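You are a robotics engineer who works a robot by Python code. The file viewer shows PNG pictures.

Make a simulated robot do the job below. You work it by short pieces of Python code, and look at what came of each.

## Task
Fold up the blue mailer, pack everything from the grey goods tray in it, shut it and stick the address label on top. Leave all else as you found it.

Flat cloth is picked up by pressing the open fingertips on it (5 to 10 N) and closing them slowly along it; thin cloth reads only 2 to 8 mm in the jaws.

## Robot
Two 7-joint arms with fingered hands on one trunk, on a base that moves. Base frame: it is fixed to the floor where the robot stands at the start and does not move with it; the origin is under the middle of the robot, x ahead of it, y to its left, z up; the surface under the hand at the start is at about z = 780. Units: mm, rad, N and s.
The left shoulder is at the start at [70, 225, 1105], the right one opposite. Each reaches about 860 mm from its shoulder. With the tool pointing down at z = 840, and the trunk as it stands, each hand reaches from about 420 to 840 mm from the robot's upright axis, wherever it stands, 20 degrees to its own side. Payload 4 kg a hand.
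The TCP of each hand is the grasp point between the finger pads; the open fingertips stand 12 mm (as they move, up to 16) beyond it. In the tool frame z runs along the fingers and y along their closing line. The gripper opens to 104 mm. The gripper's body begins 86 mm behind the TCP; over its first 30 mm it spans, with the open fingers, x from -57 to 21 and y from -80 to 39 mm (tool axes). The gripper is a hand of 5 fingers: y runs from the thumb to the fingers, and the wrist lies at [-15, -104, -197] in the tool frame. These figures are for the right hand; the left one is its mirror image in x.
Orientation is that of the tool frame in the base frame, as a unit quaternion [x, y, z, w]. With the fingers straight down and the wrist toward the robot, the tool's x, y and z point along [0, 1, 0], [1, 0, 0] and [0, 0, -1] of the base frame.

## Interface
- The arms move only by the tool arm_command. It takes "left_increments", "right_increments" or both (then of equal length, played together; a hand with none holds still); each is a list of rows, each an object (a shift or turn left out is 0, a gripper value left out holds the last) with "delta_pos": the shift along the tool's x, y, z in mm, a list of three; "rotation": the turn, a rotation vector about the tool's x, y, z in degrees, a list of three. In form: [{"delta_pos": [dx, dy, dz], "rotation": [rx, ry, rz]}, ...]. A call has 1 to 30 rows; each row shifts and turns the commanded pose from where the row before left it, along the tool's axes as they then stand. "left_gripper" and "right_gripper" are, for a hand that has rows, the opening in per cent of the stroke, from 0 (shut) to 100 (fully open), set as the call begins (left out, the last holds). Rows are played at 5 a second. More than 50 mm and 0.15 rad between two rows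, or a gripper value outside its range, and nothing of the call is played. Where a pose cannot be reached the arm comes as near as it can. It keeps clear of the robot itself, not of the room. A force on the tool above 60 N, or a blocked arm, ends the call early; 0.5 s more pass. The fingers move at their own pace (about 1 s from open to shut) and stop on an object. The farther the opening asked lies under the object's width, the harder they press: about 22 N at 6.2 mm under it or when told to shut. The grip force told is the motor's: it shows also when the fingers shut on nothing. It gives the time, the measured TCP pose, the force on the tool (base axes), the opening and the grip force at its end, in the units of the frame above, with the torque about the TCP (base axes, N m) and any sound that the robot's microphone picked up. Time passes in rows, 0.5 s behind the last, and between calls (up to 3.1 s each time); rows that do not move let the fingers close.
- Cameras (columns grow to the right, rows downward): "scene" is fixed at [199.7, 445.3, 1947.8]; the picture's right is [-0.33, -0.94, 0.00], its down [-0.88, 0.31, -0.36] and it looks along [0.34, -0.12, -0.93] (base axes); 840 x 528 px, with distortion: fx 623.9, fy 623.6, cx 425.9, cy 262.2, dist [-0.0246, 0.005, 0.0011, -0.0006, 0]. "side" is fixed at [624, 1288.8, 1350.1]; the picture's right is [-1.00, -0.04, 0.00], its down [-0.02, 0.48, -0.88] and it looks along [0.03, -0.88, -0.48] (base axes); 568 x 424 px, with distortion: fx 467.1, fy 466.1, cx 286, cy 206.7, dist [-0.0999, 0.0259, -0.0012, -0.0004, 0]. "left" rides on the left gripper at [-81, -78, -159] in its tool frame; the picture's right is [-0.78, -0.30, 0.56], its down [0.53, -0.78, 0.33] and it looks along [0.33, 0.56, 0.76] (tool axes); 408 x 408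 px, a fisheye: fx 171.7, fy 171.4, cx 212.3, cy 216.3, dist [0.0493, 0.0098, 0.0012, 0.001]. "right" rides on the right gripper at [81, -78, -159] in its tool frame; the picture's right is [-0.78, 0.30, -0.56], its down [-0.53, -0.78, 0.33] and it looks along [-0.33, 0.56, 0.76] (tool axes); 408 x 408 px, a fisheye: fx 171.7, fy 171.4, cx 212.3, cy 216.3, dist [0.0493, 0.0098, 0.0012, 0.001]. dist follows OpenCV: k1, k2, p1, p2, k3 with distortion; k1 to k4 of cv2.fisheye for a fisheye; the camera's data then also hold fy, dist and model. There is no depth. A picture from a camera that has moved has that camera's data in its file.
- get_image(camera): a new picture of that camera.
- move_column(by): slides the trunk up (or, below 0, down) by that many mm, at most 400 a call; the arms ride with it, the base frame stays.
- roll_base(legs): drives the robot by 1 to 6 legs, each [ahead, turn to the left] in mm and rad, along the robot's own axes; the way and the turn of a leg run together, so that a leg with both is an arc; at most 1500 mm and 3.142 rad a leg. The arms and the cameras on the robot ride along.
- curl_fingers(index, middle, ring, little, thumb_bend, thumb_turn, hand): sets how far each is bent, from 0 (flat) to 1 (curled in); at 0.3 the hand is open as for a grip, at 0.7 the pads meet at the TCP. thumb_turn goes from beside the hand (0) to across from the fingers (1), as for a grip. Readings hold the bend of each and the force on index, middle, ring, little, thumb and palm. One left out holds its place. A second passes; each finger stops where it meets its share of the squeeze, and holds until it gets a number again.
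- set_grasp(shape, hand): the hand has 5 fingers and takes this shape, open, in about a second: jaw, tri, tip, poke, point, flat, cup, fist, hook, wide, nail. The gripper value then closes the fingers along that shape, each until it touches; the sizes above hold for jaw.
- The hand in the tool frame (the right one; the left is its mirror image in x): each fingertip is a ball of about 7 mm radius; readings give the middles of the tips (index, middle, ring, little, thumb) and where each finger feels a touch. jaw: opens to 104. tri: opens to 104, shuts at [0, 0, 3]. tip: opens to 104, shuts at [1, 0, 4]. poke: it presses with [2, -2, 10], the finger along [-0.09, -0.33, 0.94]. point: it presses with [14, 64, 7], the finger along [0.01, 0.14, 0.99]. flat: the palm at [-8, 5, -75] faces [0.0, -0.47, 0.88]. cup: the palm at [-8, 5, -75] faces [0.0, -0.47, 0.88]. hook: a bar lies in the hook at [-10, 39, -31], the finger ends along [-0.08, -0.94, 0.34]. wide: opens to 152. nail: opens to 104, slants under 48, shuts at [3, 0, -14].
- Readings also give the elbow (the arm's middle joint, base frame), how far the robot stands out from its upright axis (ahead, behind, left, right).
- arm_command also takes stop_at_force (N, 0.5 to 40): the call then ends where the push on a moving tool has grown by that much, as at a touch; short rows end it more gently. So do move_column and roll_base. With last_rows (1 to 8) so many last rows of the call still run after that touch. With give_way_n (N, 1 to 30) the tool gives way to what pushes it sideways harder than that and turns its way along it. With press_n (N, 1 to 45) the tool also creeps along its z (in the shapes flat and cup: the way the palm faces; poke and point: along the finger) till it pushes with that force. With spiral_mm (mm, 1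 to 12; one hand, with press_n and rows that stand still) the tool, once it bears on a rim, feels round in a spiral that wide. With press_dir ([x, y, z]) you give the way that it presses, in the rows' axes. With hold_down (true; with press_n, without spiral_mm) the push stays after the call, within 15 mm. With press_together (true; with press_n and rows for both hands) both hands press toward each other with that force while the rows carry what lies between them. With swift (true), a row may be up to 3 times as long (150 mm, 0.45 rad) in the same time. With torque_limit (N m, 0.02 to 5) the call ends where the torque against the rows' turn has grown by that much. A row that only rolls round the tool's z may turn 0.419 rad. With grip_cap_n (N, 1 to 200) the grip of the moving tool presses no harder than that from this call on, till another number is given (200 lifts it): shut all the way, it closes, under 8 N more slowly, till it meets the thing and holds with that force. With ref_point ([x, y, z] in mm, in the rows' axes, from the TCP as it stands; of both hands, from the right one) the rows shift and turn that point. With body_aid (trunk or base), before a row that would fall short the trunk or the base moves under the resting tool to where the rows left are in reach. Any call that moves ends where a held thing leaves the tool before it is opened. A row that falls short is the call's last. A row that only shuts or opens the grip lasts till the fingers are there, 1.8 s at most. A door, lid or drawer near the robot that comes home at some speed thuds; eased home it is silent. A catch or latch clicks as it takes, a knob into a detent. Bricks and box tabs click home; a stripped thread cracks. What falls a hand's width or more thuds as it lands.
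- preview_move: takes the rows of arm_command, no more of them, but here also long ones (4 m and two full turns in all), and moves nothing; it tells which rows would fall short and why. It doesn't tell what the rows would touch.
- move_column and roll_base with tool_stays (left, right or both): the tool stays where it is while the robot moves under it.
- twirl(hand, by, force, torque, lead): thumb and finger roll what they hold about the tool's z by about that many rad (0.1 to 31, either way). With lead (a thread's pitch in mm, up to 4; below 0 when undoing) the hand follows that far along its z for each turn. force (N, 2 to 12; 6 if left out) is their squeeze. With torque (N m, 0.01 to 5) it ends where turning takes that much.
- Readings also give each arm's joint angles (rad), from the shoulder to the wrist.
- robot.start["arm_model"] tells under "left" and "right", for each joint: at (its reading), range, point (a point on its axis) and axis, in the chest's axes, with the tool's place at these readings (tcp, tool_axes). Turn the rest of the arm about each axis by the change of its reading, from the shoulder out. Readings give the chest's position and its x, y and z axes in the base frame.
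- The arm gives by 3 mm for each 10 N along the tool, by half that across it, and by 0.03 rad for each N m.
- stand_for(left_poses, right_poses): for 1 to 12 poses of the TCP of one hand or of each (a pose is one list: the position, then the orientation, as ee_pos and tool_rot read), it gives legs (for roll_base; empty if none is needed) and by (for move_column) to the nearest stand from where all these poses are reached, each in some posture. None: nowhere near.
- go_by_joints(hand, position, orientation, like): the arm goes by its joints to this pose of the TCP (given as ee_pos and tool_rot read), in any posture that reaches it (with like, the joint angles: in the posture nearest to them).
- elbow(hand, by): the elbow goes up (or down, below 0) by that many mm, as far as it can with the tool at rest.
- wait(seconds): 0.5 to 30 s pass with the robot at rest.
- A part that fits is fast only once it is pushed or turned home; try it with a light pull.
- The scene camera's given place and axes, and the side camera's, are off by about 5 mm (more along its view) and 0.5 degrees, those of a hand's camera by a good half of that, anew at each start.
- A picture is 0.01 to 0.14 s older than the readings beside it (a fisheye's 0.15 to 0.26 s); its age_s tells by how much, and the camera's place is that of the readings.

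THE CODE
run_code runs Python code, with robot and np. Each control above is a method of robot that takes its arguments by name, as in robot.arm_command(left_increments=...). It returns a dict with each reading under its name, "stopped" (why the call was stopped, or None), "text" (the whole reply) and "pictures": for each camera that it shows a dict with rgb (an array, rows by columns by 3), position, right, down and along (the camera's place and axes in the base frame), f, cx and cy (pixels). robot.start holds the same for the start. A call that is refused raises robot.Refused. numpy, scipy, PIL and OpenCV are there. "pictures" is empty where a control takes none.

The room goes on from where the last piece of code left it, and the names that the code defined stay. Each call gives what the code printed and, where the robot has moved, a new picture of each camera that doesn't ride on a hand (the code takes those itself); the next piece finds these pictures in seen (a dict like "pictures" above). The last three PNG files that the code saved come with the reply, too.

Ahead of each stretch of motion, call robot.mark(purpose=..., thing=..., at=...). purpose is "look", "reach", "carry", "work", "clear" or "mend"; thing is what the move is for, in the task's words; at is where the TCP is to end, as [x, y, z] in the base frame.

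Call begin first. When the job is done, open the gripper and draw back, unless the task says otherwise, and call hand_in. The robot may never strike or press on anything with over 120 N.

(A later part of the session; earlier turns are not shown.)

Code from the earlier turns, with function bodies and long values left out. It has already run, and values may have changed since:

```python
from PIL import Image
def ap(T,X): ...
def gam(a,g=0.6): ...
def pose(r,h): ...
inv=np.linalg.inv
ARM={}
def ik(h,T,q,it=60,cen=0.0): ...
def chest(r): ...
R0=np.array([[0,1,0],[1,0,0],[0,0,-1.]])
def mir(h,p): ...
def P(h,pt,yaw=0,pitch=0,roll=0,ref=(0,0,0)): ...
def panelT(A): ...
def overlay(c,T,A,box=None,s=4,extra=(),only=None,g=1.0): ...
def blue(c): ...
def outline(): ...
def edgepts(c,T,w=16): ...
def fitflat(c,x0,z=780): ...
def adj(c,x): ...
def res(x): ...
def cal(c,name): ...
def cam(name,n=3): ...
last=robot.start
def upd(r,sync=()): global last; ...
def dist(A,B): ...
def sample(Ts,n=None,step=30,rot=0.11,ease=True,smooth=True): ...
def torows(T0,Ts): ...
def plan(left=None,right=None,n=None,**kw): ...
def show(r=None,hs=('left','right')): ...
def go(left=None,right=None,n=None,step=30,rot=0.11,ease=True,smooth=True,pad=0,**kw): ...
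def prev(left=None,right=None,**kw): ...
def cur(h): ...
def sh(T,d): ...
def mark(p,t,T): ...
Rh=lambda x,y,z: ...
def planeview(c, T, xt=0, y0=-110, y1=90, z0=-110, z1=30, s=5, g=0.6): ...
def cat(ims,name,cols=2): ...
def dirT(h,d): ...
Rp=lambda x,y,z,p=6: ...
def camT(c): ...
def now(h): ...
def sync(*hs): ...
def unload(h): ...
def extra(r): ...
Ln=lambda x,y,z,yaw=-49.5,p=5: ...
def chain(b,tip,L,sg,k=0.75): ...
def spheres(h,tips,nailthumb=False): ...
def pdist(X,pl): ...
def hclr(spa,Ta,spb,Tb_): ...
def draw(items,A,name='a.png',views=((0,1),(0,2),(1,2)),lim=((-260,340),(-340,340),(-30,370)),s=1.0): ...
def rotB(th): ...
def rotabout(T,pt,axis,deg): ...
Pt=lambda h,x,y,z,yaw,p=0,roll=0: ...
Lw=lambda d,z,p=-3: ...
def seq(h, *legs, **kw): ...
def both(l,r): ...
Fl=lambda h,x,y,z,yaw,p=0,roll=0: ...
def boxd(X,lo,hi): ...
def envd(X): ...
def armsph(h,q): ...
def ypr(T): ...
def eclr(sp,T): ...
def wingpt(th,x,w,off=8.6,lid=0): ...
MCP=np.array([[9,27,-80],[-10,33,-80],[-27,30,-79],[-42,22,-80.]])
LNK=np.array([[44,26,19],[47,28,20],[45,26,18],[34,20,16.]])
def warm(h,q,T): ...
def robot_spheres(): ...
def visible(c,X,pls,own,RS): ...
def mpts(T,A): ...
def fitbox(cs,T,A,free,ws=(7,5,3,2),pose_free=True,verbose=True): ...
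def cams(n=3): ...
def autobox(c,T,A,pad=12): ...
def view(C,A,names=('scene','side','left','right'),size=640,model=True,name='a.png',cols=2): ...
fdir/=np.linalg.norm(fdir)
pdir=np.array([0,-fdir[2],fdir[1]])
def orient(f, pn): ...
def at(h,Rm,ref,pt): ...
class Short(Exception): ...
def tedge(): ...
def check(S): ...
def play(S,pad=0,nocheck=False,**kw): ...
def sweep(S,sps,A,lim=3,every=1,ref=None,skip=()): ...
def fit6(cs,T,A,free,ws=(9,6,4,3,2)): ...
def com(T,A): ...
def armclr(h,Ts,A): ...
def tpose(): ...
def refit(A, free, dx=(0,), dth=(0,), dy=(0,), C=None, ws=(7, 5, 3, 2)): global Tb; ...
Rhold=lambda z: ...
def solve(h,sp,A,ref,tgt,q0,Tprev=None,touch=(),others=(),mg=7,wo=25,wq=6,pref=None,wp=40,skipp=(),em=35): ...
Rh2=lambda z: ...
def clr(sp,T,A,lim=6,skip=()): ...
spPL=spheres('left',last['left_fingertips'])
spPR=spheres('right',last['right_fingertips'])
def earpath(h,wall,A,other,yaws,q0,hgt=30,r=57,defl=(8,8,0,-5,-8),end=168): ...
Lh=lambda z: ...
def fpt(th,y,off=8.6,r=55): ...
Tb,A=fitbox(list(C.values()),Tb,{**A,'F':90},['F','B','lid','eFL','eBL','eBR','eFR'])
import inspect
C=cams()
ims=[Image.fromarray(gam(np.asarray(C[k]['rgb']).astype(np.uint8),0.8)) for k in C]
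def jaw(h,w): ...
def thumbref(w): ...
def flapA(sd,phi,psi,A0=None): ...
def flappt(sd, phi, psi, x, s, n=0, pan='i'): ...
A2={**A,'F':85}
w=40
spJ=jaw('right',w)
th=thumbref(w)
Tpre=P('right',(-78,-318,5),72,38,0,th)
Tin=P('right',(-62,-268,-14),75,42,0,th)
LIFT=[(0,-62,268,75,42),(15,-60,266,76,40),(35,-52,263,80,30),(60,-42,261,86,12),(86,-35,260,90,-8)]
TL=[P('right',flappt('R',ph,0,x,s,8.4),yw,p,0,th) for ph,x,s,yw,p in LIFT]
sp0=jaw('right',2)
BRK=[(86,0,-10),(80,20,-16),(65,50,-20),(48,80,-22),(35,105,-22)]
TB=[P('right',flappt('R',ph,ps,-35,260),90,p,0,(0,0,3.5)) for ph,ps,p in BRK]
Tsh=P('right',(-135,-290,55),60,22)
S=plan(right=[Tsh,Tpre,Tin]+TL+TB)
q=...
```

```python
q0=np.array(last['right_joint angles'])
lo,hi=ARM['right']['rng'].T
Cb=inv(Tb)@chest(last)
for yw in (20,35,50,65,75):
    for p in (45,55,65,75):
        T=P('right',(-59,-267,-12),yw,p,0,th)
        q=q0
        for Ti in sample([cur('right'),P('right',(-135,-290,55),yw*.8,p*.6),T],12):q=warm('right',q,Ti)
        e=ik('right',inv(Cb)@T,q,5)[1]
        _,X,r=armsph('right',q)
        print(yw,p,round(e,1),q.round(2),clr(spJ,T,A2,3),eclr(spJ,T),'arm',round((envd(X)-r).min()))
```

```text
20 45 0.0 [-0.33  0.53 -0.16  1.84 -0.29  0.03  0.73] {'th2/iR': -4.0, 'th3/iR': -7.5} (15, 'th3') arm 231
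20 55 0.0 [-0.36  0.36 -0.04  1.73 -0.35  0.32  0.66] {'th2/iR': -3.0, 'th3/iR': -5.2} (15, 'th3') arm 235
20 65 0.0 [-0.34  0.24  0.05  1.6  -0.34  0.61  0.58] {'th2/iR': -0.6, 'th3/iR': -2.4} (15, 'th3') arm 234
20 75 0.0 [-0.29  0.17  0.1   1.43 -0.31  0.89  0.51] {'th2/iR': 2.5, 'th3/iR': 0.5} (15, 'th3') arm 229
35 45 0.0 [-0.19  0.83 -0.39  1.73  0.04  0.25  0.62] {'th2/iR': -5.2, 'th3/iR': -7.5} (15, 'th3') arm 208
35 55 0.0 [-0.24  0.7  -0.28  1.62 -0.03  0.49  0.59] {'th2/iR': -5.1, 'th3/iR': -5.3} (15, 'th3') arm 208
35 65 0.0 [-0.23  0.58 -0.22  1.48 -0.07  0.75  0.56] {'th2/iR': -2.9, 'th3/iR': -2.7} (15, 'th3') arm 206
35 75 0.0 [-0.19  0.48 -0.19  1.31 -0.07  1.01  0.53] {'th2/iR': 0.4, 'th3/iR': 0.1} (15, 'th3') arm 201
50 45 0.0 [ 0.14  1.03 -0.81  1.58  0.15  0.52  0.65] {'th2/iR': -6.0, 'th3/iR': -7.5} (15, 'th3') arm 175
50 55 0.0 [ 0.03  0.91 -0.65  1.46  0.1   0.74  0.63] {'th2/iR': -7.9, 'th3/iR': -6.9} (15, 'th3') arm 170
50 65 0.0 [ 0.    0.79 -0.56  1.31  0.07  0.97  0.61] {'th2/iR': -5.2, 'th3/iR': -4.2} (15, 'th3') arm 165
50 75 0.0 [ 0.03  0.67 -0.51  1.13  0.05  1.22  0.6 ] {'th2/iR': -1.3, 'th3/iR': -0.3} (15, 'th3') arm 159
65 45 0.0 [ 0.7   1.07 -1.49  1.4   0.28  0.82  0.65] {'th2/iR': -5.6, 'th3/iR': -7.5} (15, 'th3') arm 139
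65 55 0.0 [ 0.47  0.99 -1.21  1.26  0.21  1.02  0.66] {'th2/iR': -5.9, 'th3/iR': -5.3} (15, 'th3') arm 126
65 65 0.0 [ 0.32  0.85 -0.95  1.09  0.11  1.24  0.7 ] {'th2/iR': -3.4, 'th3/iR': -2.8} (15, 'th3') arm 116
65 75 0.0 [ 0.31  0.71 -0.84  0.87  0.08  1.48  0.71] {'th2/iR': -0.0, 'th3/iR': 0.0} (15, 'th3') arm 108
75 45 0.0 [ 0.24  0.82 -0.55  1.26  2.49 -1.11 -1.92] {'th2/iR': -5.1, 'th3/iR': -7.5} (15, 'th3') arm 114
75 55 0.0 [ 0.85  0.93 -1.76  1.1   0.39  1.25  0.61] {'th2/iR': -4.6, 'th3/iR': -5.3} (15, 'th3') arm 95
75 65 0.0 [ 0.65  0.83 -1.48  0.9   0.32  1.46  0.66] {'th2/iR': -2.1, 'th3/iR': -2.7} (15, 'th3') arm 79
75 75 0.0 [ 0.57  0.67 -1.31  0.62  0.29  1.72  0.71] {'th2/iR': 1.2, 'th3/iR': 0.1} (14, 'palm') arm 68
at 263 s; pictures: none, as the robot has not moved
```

```python
def onflap(h,sd,phi,psi,x,s,n,yaw,pitch,ref,pan='i'):
    return panelT(flapA(sd,phi,psi))[pan+sd]@P(h,(x,s*(1 if sd=='L' else -1),1.4-n),yaw,pitch,0,ref)
Tsh=P('right',(-150,-265,35),42,45)
Tpre=P('right',(-92,-300,-14),48,72,0,th)
Tin=P('right',(-60,-267,-15),48,72,0,th)
LIFT=[(0,-59,267,48),(15,-56,265,54),(35,-50,263,66),(60,-42,261,80),(86,-35,260,90)]
TL=[onflap('right','R',ph,0,x,s,10.5,yw,73+ph/86*3,th) for ph,x,s,yw in LIFT]
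for nm,T in(('sh',Tsh),('pre',Tpre),('in',Tin)):print(nm,T[:3,3].round(),clr(spJ,T,A2,12),eclr(spJ,T))
print(clr(jaw('right',104),Tsh,A2,20),eclr(jaw('right',104),Tsh))
for (ph,*_),T in zip(LIFT,TL):print(ph,T[:3,3].round(),ypr(T),clr(spJ,T,flapA('R',ph,0,A2),8),eclr(spJ,T),hclr(spJ,T,spPL,cur('left')))
Tb1=sh(cur('right'),(-22,-12,0))
S=plan(right=[Tb1,Tsh,Tpre,Tin]+TL+TB);print(len(S['right']),check(S))
S=plan(right=[Tb1,Tsh]);sweep(S,{'right':spPR},A2,8)
q=q0
for Ti in sample([cur('right'),Tb1,Tsh,Tpre,Tin]+TL+TB,40):
    q=warm('right',q,Ti);print(q.round(2),end=' ')
```

```text
sh [-150. -265.   35.] {} (86, 'ring3')
pre [ -91. -299.   15.] {} (41, 'ring3')
in [ -59. -266.   14.] {'th2/iR': 0.4, 'th3/iR': 1.4} (16, 'th3')
{} (92, 'ring3')
0 [ -58. -266.   20.] [48. 73.  0.] {'th2/iR': -3.8, 'th3/iR': -3.5} (15, 'th3') (270, 'idx3', 'cam')
15 [ -55. -255.   56.] [55. 61. -9.] {'th2/iR': -5.8, 'th3/iR': -4.8} (27, 'th3') (243, 'idx3', 'cam')
35 [ -50. -226.   98.] [ 70.  42. -13.] {'th2/iR': -5.1, 'th3/iR': -4.1} (68, 'th3') (204, 'idx2', 'cam')
60 [ -42. -175.  132.] [85. 15. -9.] {'th2/iR': -4.8, 'th3/iR': -3.8} (110, 'th3') (150, 'idx2', 'cam')
86 [ -35. -112.  142.] [ 90. -10.   0.] {'th2/iR': -4.8, 'th3/iR': -3.8} (121, 'mid3') (94, 'idx1', 'cam')
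38 (True, 'every row is in reach')
0 ('right', [-137.0, -152.0, 50.0], {'idx2/F': 7.3, 'idx3/F': 5.3}, (68, 'idx3'))
[ 0.13  0.81 -0.69  2.28  0.42 -1.01  0.41] [ 0.1   0.84 -0.68  2.3   0.41 -0.99  0.42] [ 0.06  0.87 -0.66  2.31  0.4  -0.93  0.42] [ 0.    0.91 -0.63  2.31  0.38 -0.83  0.43] [-0.06  0.96 -0.6   2.3   0.36 -0.72  0.44] [-0.14  1.   -0.55  2.29  0.33 -0.59  0.46] [-0.22  1.03 -0.5   2.27  0.29 -0.45  0.48] [-0.33  1.06 -0.42  2.23  0.24 -0.3   0.5 ] [-0.43  1.06 -0.34  2.18  0.2  -0.13  0.51] [-0.51  1.04 -0.27  2.11  0.18  0.04  0.51] [-0.56  1.01 -0.23  2.03  0.16  0.21  0.49] [-0.58  0.98 -0.21  1.94  0.15  0.39  0.48] [-0.53  0.95 -0.24  1.82  0.14  0.58  0.49] [-0.43  0.9  -0.3   1.66  0.12  0.77  0.51] [-0.29  0.84 -0.36  1.48  0.09  0.96  0.55] [-0.15  0.76 -0.41  1.27  0.07  1.15  0.59] [-0.05  0.7  -0.45  1.21  0.04  1.14  0.6 ] [-0.03  0.71 -0.46  1.26  0.02  1.09  0.6 ] [-0.03  0.81 -0.48  1.4  -0.03  0.96  0.62] [-0.    0.91 -0.51  1.51 -0.08  0.85  0.67] [ 0.08  1.   -0.59  1.6  -0.16  0.74  0.77] [ 0.21  1.08 -0.7   1.68 -0.27  0.66  0.91] [ 0.39  1.14 -0.85  1.74 -0.42  0.6   1.1 ] [ 0.61  1.16 -1.03  1.79 -0.62  0.56  1.36] [ 0.83  1.15 -1.2   1.82 -0.84  0.57  1.63] [ 1.    1.1  -1.32  1.83 -1.03  0.63  1.88] [ 1.12  1.04 -1.4   1.82 -1.17  0.7   2.06] [ 1.22  0.97 -1.46  1.81 -1.29  0.77  2.24] [ 1.3   0.88 -1.51  1.79 -1.38  0.85  2.38] [ 1.35  0.79 -1.54  1.75 -1.42  0.92  2.47] [ 1.39  0.72 -1.57  1.71 -1.44  0.99  2.53] [ 1.42  0.66 -1.59  1.67 -1.44  1.06  2.57] [ 1.43  0.71 -1.59  1.69 -1.43  1.08  2.54] [ 1.45  0.67 -1.61  1.68 -1.46  1.11  2.58] [ 1.47  0.63 -1.63  1.66 -1.49  1.14  2.62] [ 1.47  0.61 -1.66  1.65 -1.51  1.17  2.64] [ 1.47  0.61 -1.67  1.65 -1.53  1.17  2.64] [ 1.46  0.6  -1.69  1.64 -1.55  1.16  2.64] [ 1.44  0.61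 -1.7   1.63 -1.56  1.15  2.63] [ 1.42  0.6  -1.71  1.62 -1.57  1.13  2.62]
at 263 s; pictures: scene, side
```

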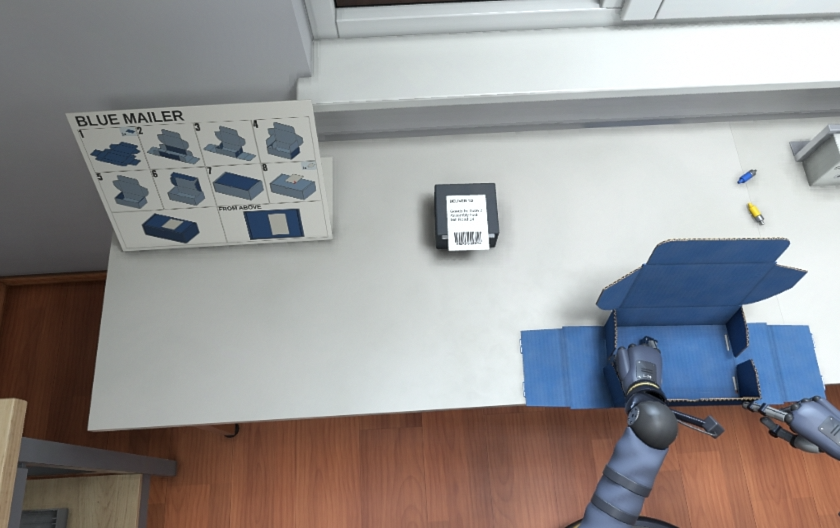

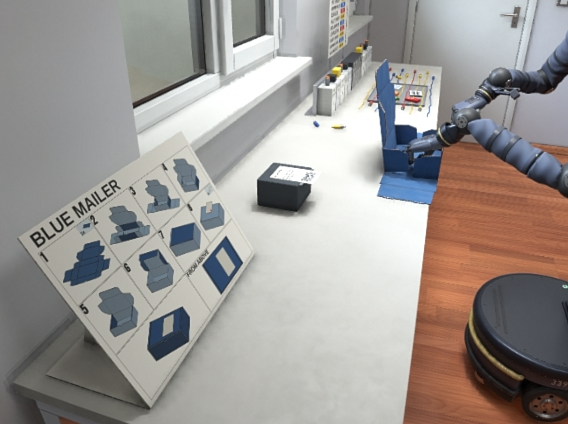

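```python
Tsh=P('right',(-108,-305,20),47,68)
print(eclr(jaw('right',104),Tsh),clr(jaw('right',104),Tsh,A2,20))
Tmid=P('right',(-150,-235,40),42,32)
S=plan(right=[Tb1,Tmid,Tsh]);sweep(S,{'right':spPR},A2,8);print(len(S['right']))
mark('reach','right side flap of the mailer',Tin)
play(S);upd(robot.set_grasp(shape='jaw',hand='right'));show()
print(last['right_fingertips'])
C=cams();Tb0=Tb.copy()
Tb,A=fitbox(list(C.values()),Tb,A2,['B','F','wL','eFL','eFR','eBL','eBR'])
view(C,A,size=700)
```

```text
(78, 'ring3') {}
0 ('right', [-137.0, -152.0, 50.0], {'idx2/F': 7.7, 'idx3/F': 5.7}, (68, 'idx3'))
13
  | left_still pressing with: 18
  | left_touch: [[-16.3, 65.7, 4.8], -, -, -, -]
left t 266.9 tcp [-10.7  70.2  -0.1] F [ 0.7 -0.3 18.4] w 0.0 ff [18.2, 0.0, 0.0, 0.0, 0.1, 0.1] err [5.531 0.006]
   idx [46.6 41.3  7.2] mid [-21.1  82.7  56.4] thumb [12.7 46.9 31. ] q [ 0.24  0.24 -0.49  1.76  0.16 -1.13  0.27]
right t 266.9 tcp [-108.9 -304.5   21.7] F [0.3 0.5 0.6] w 95.3 ff [0.0, 0.0, 0.0, 0.0, 0.0, 0.0] err [1.988 0.007]
   idx [ -96.4 -282.7   75.4] mid [ -84.5 -294.4   71.6] thumb [-122.4 -316.2  -31.6] q [-0.23  0.83 -0.4   1.37  0.12  1.08  0.56]
[[6.0, 58.9, 2.6], [-10.7, 55.3, 3.5], [-26.7, 51.1, 2.0], [-41.5, 49.4, -15.1], [1.6, -56.1, 3.5]]
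fit [264.9 -70.4 -18.2] {'B': 79.7, 'lid': -0.1, 'wL': 24.3, 'F': 83.0, 'eFL': 79.5, 'eFR': 85.9, 'eBL': 84.2, 'eBR': 93.1} [385, 288, 207, 243] 0.3
at 267 s; pictures: scene, side, a.png
```

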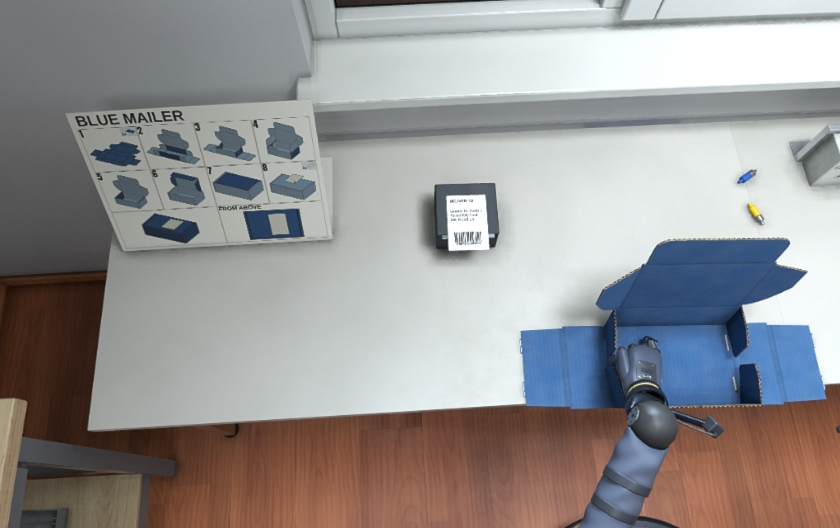

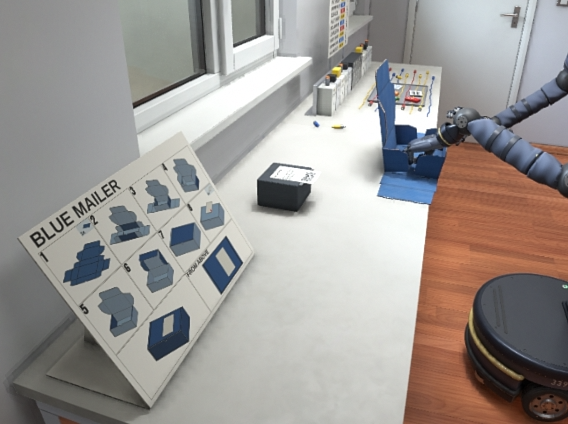

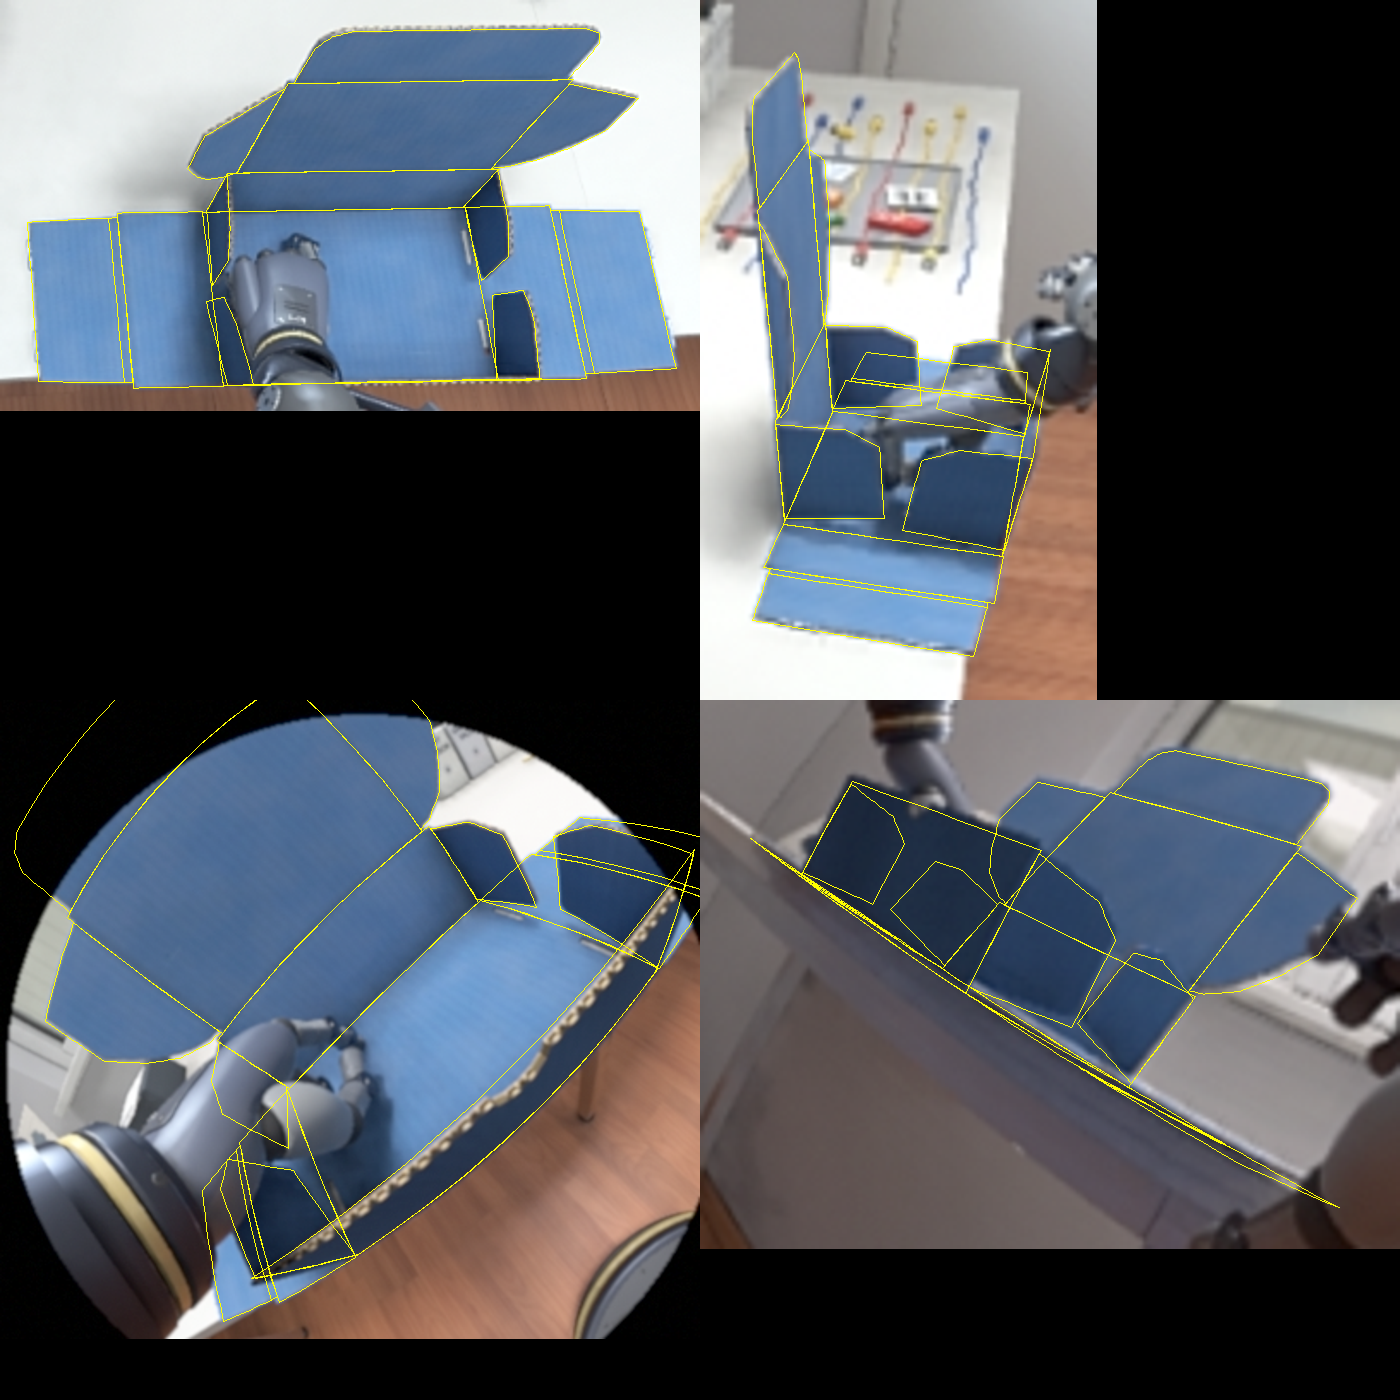

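```python
Tin=P('right',(-60,-267,-17),48,72,0,th)
r=go(right=[Tin],n=7,right_gripper=38.5);show()
print(last['right_fingertips'],last.get('right_touch'))
c=cam('right');overlay(c,Tb,A,s=2.5,g=.7,extra=ap(pose(last,'right'),last['right_fingertips'])).save('a.png')
```

```text
| left_still pressing with: 18
  | left_touch: [[-14.5, 65.5, 5.5], -, -, -, -]
left t 268.9 tcp [-10.4  70.   -0.2] F [ 1.  -0.1 18.6] w 96.0 ff [18.1, 0.1, 0.0, 0.1, 0.1, 0.0] err [5.647 0.006]
   idx [46.8 41.   7.1] mid [-20.8  82.5  56.3] thumb [13.  46.7 30.9] q [ 0.24  0.24 -0.49  1.76  0.16 -1.12  0.27]
right t 268.9 tcp [ -58.  -265.2   11.9] F [ 0.2  0.4 -0.3] w 39.9 ff [0.0, 0.1, 0.0, 0.0, 0.0, 0.0] err [0.891 0.003]
   idx [ -54.3 -252.4   35.9] mid [ -41.5 -263.6   35.9] thumb [ -62.4 -269.1  -16.5] q [-0.02  0.68 -0.49  1.2   0.05  1.13  0.58]
[[5.9, 26.5, 4.0], [-11.1, 26.6, 4.3], [-26.9, 28.7, 1.1], [-42.8, 29.5, -12.5], [0.6, -28.8, 3.2]] None
at 269 s; pictures: scene, side, a.png
```

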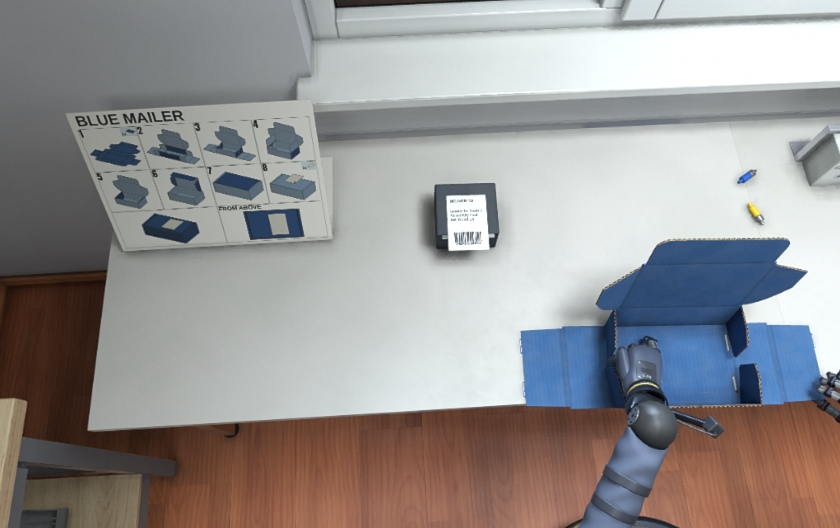

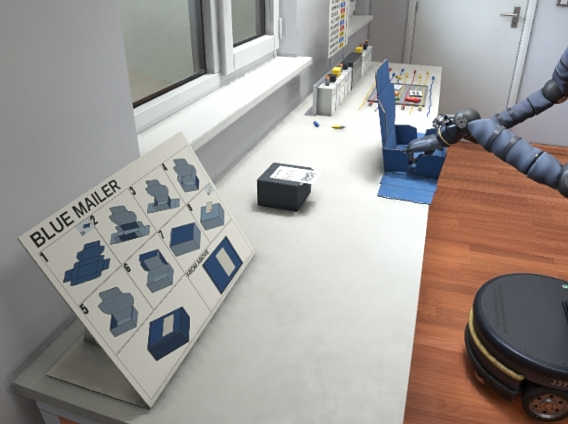

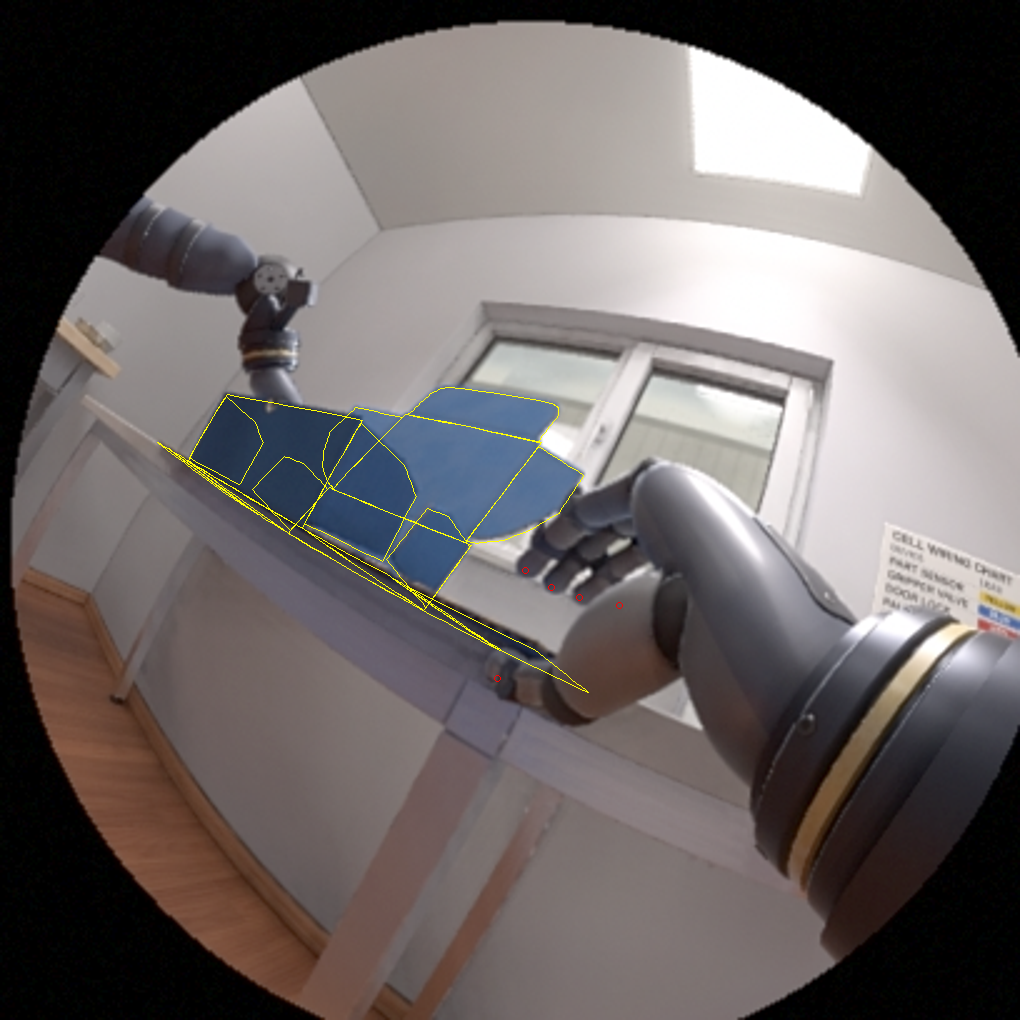

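```python
def jaw(h,w):
    y=6.7+w/2
    t=np.array([[6,y,4],[-11,y,4.3],[-27,y+2,1],[-42.7,y+3,-12.5],[0.6,-y-2,3.2]])
    return spheres(h,mir(h,t))
def thumbref(w): return (0.6,-8.7-w/2,3.2)
th=thumbref(40);spJ=jaw('right',40);sp0=jaw('right',2)
LIFT=[(0,-59,267,48),(8,-57,266,51),(20,-54,264,57),(35,-50,262,66),(48,-46,261,73),(60,-42,260,80),(74,-38,259,86),(86,-35,259,90)]
TL=[onflap('right','R',ph,0,x,s,9,yw,73+ph/86*3,th) for ph,x,s,yw in LIFT]
mark('work','right side flap of the mailer',TL[-1])
r=go(right=TL,n=24);show()
C=cams()
_,A3=fitbox(list(C.values()),Tb,flapA('R',86,0),['B','F','oR','sR','eFR','eBR'],pose_free=True)
view(C,A3,size=700)
```

```text
| left_still pressing with: 18
  | left_touch: [[-15.7, 66.2, 4.8], -, -, -, -]
  | right_touch: [-, -, -, -, [0.2, -21.0, 2.1]]
left t 274.2 tcp [-10.5  70.1  -0.3] F [ 0.4  0.6 17.5] w 96.0 ff [18.2, 0.1, 0.0, 0.0, 0.1, 0.0] err [5.631 0.006]
   idx [46.8 41.1  7. ] mid [-20.9  82.6  56.2] thumb [12.9 46.8 30.8] q [ 0.24  0.24 -0.49  1.76  0.16 -1.13  0.27]
right t 274.2 tcp [ -33.8 -109.8  137.2] F [ 0.1 -0.8  0.3] w 40.1 ff [0.0, 0.0, 0.0, 0.0, 0.8, 0.1] err [1.31  0.004]
   idx [-39.7 -84.3 128.7] mid [-22.4 -83.3 129.4] thumb [ -34.5 -138.7  139. ] q [ 1.42  0.65 -1.59  1.66 -1.45  1.06  2.57]
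fit [264.9 -70.1 -18.3] {'B': 79.6, 'lid': -0.1, 'wL': 24.3, 'F': 83.1, 'eFL': 79.5, 'eFR': 84.5, 'eBL': 84.2, 'eBR': 94.7, 'oR': 94.7, 'sR': -11.4, 'iR': 0.0} [363, 313, 221, 163] 0.27
at 274 s; pictures: scene, side, a.png
```

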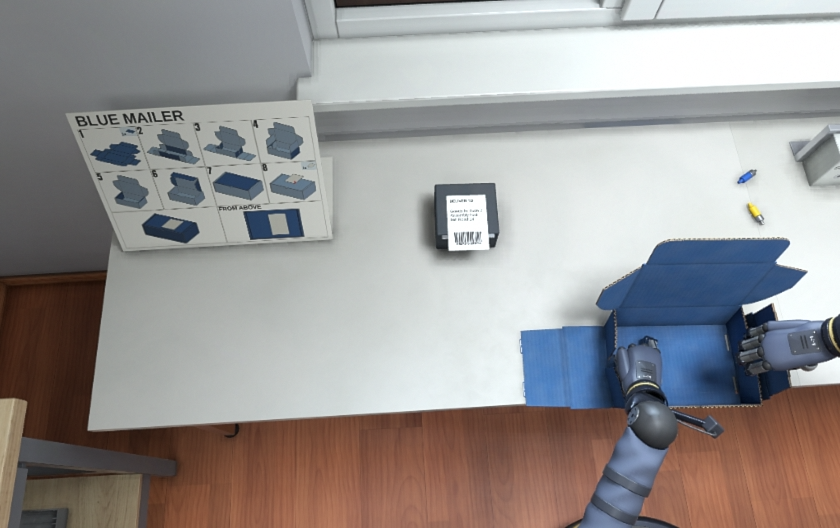

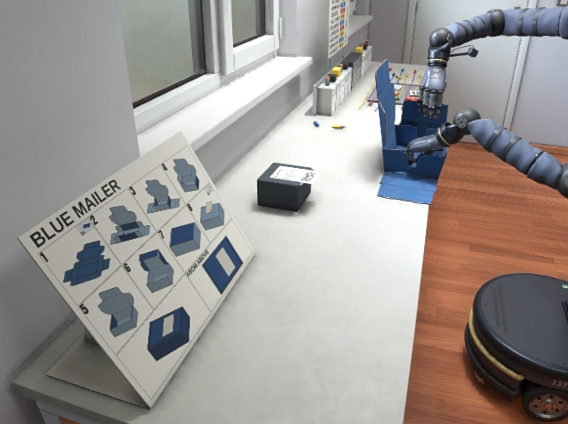

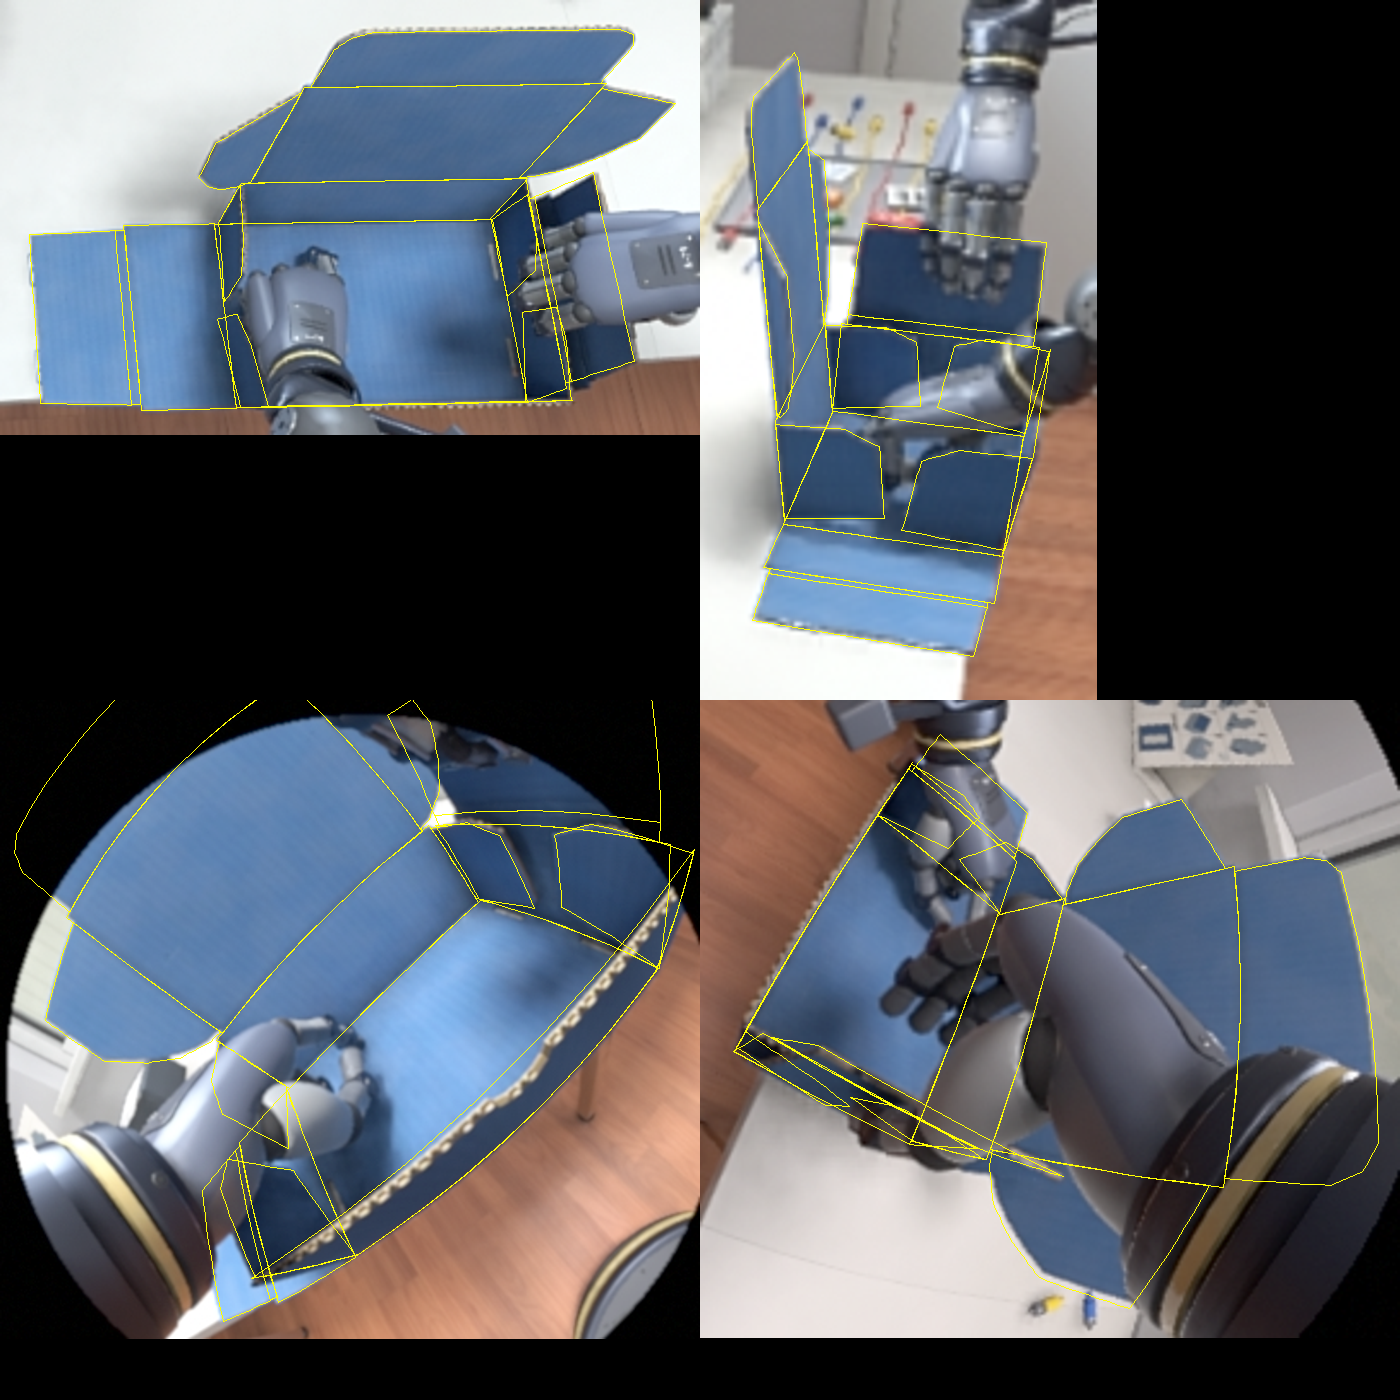

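```python
for ph,ps in((80,8),(84,2),(76,16)):
    _,A3=fitbox(list(C.values()),Tb,flapA('R',ph,ps),['oR','sR'],ws=(3,2,2),pose_free=False)
overlay(C['scene'],Tb,A3,(715,285,825,415),7,g=.6).save('a.png')
overlay(C['scene'],Tb,None,(715,285,825,415),7,g=.6).save('b.png')
```

```text
fit [264.9 -70.4 -18.2] {'B': 79.7, 'lid': -0.1, 'wL': 24.3, 'F': 83.0, 'eFL': 79.5, 'eFR': 85.9, 'eBL': 84.2, 'eBR': 93.1, 'oR': 82.5, 'sR': -3.0, 'iR': 4.0} [355, 309, 216, 162] 0.25
fit [264.9 -70.4 -18.2] {'B': 79.7, 'lid': -0.1, 'wL': 24.3, 'F': 83.0, 'eFL': 79.5, 'eFR': 85.9, 'eBL': 84.2, 'eBR': 93.1, 'oR': 81.1, 'sR': 14.5, 'iR': 1.0} [363, 313, 214, 148] 0.25
fit [264.9 -70.4 -18.2] {'B': 79.7, 'lid': -0.1, 'wL': 24.3, 'F': 83.0, 'eFL': 79.5, 'eFR': 85.9, 'eBL': 84.2, 'eBR': 93.1, 'oR': 82.9, 'sR': -7.4, 'iR': 8.0} [355, 310, 216, 153] 0.25
at 274 s; pictures: a.png, b.png
```

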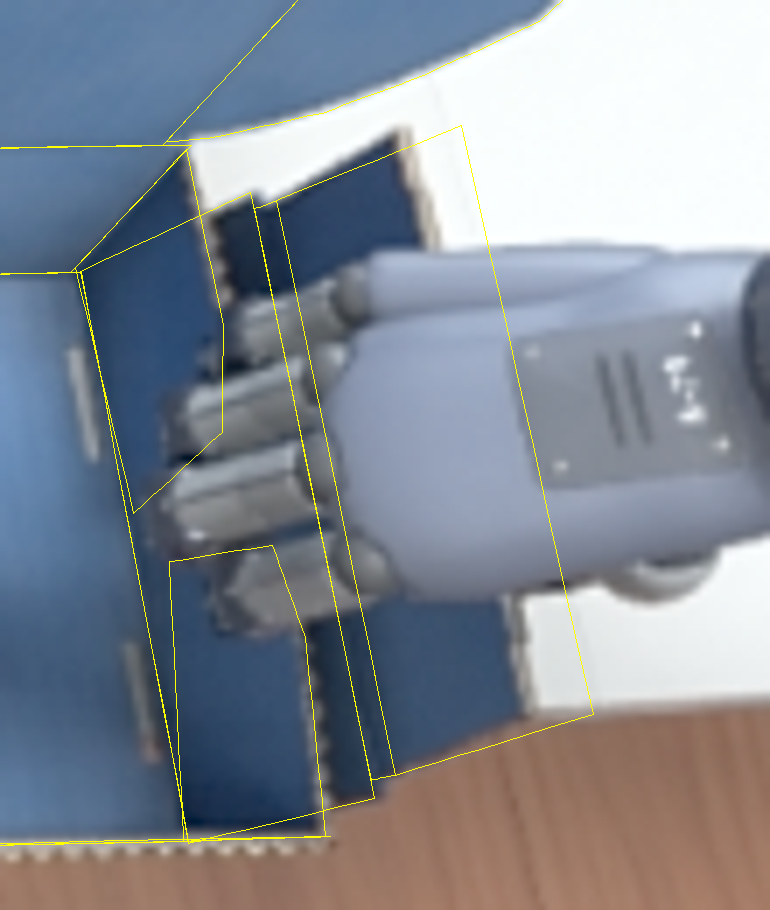

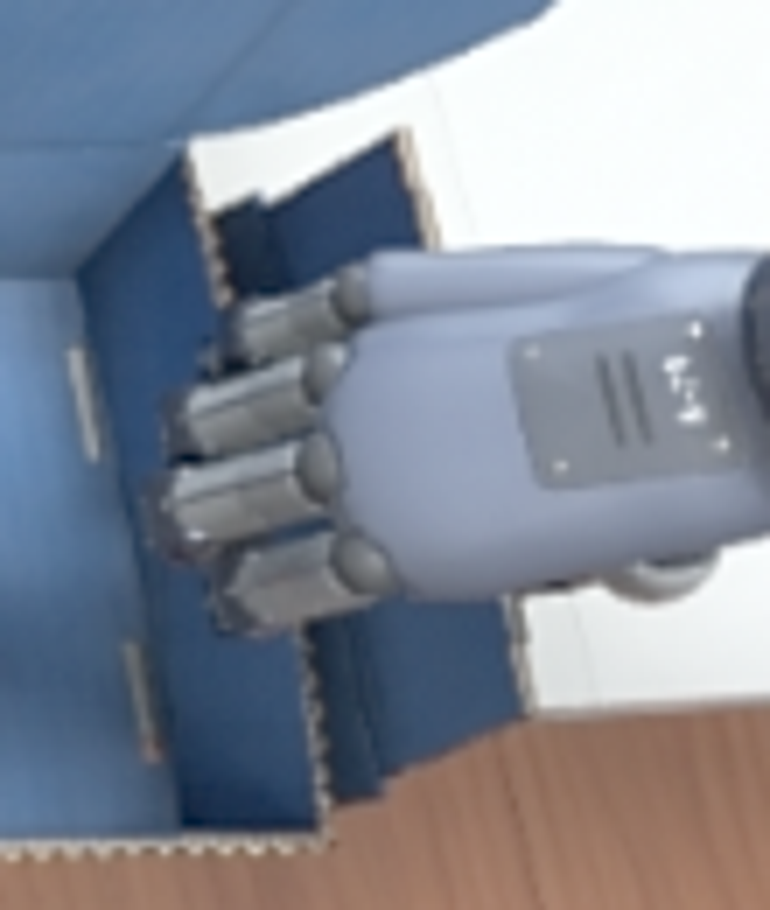

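```python
PR=(0,-1,3.6)
print(flappt('R',82,10,-35,259))
Tp=P('right',flappt('R',82,10,-35,259),90,-12,0,PR)
r=go(right=[Tp],n=4,pad=2,right_gripper=0,grip_cap_n=16);show();print(last['right_fingertips'])
BRK=[(78,24,-16),(66,48,-22)]
TB=[P('right',flappt('R',ph,ps,-35,259),90,p,0,PR) for ph,ps,p in BRK]
print([T[:3,3].round(1) for T in TB])
r=go(right=TB,n=7);show();print(last['right_fingertips'])
C=cams()
_,A3=fitbox(list(C.values()),Tb,flapA('R',66,48),['oR','sR','iR'],pose_free=False)
view(C,A3,size=700)
```

```text
[ -35.         -130.4594157   138.59826864]
  | left_mean force: [0.38, -0.16, 18.28]
  | left_still pressing with: 18
  | left_touch: [[-15.8, 63.8, 4.7], -, -, -, -]
  | right_mean force: [0.0, -0.75, 0.25]
  | right_touch: [[6.1, -4.5, 3.4], -, -, -, [-0.4, -9.2, 0.0]]
left t 276.0 tcp [-10.7  70.    0.1] F [ 0.2  0.3 18.7] w 0.0 ff [18.8, 0.0, 0.0, 0.1, 0.0, 0.1] err [5.324 0.006]
   idx [44.9 41.4  5.9] mid [-21.1  82.6  56.6] thumb [12.7 46.7 31.2] q [ 0.24  0.24 -0.49  1.76  0.16 -1.13  0.27]
right t 276.0 tcp [ -34.4 -127.4  143.1] F [-0.5 -0.1 -0.4] w 10.6 ff [0.6, 0.0, 0.1, 0.0, 1.2, 0.0] err [1.847 0.006]
   idx [ -39.8 -127.   141.5] mid [ -24.2 -123.   139. ] thumb [ -34.5 -143.5  145.4] q [ 1.44  0.68 -1.6   1.68 -1.45  1.1   2.57]
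[[5.4, 0.7, 1.5], [-10.2, 5.2, 3.1], [-27.2, 1.6, 0.5], [-42.1, 3.5, -12.4], [0.0, -16.2, 1.1]]
[array([ -35. , -124.5,  139.7]), array([ -35. , -129.3,  131.1])]
  | left_still pressing with: 18
  | left_touch: [[-16.9, 66.0, 3.8], -, -, -, -]
  | right_touch: [[3.2, -5.7, 2.3], [-11.7, -5.6, 3.3], [-27.2, -5.6, 2.3], -, [-0.8, -8.6, 1.5]]
left t 278.1 tcp [-10.2  70.9   1.2] F [ 1.3 -0.3 17.4] w 96.1 ff [17.3, 0.1, 0.0, 0.1, 0.0, 0.0] err [4.891e+00 4.000e-03]
   idx [47.7 42.7  8.6] mid [-20.4  83.5  57.8] thumb [13.3 47.6 32.2] q [ 0.24  0.24 -0.49  1.76  0.16 -1.13  0.27]
right t 278.1 tcp [ -35.1 -129.   135. ] F [-1.3 -1.1  4.9] w 0.2 ff [8.5, 2.6, 0.4, 0.1, 14.0, 0.0] err [3.887 0.005]
   idx [ -38.2 -130.4  132.4] mid [ -24.1 -130.1  131.9] thumb [ -34.9 -142.9  138.7] q [ 1.49  0.59 -1.67  1.65 -1.53  1.2   2.67]
[[3.1, -0.3, 2.9], [-11.0, 0.2, 3.3], [-26.8, 0.0, 1.4], [-42.9, 1.9, -11.3], [-0.2, -14.3, 1.8]]
fit [264.9 -70.4 -18.2] {'B': 79.7, 'lid': -0.1, 'wL': 24.3, 'F': 83.0, 'eFL': 79.5, 'eFR': 85.9, 'eBL': 84.2, 'eBR': 93.1, 'oR': 61.0, 'sR': 96.9, 'iR': -53.8} [373, 320, 208, 179] 0.3
at 278 s; pictures: scene, side, a.png
```

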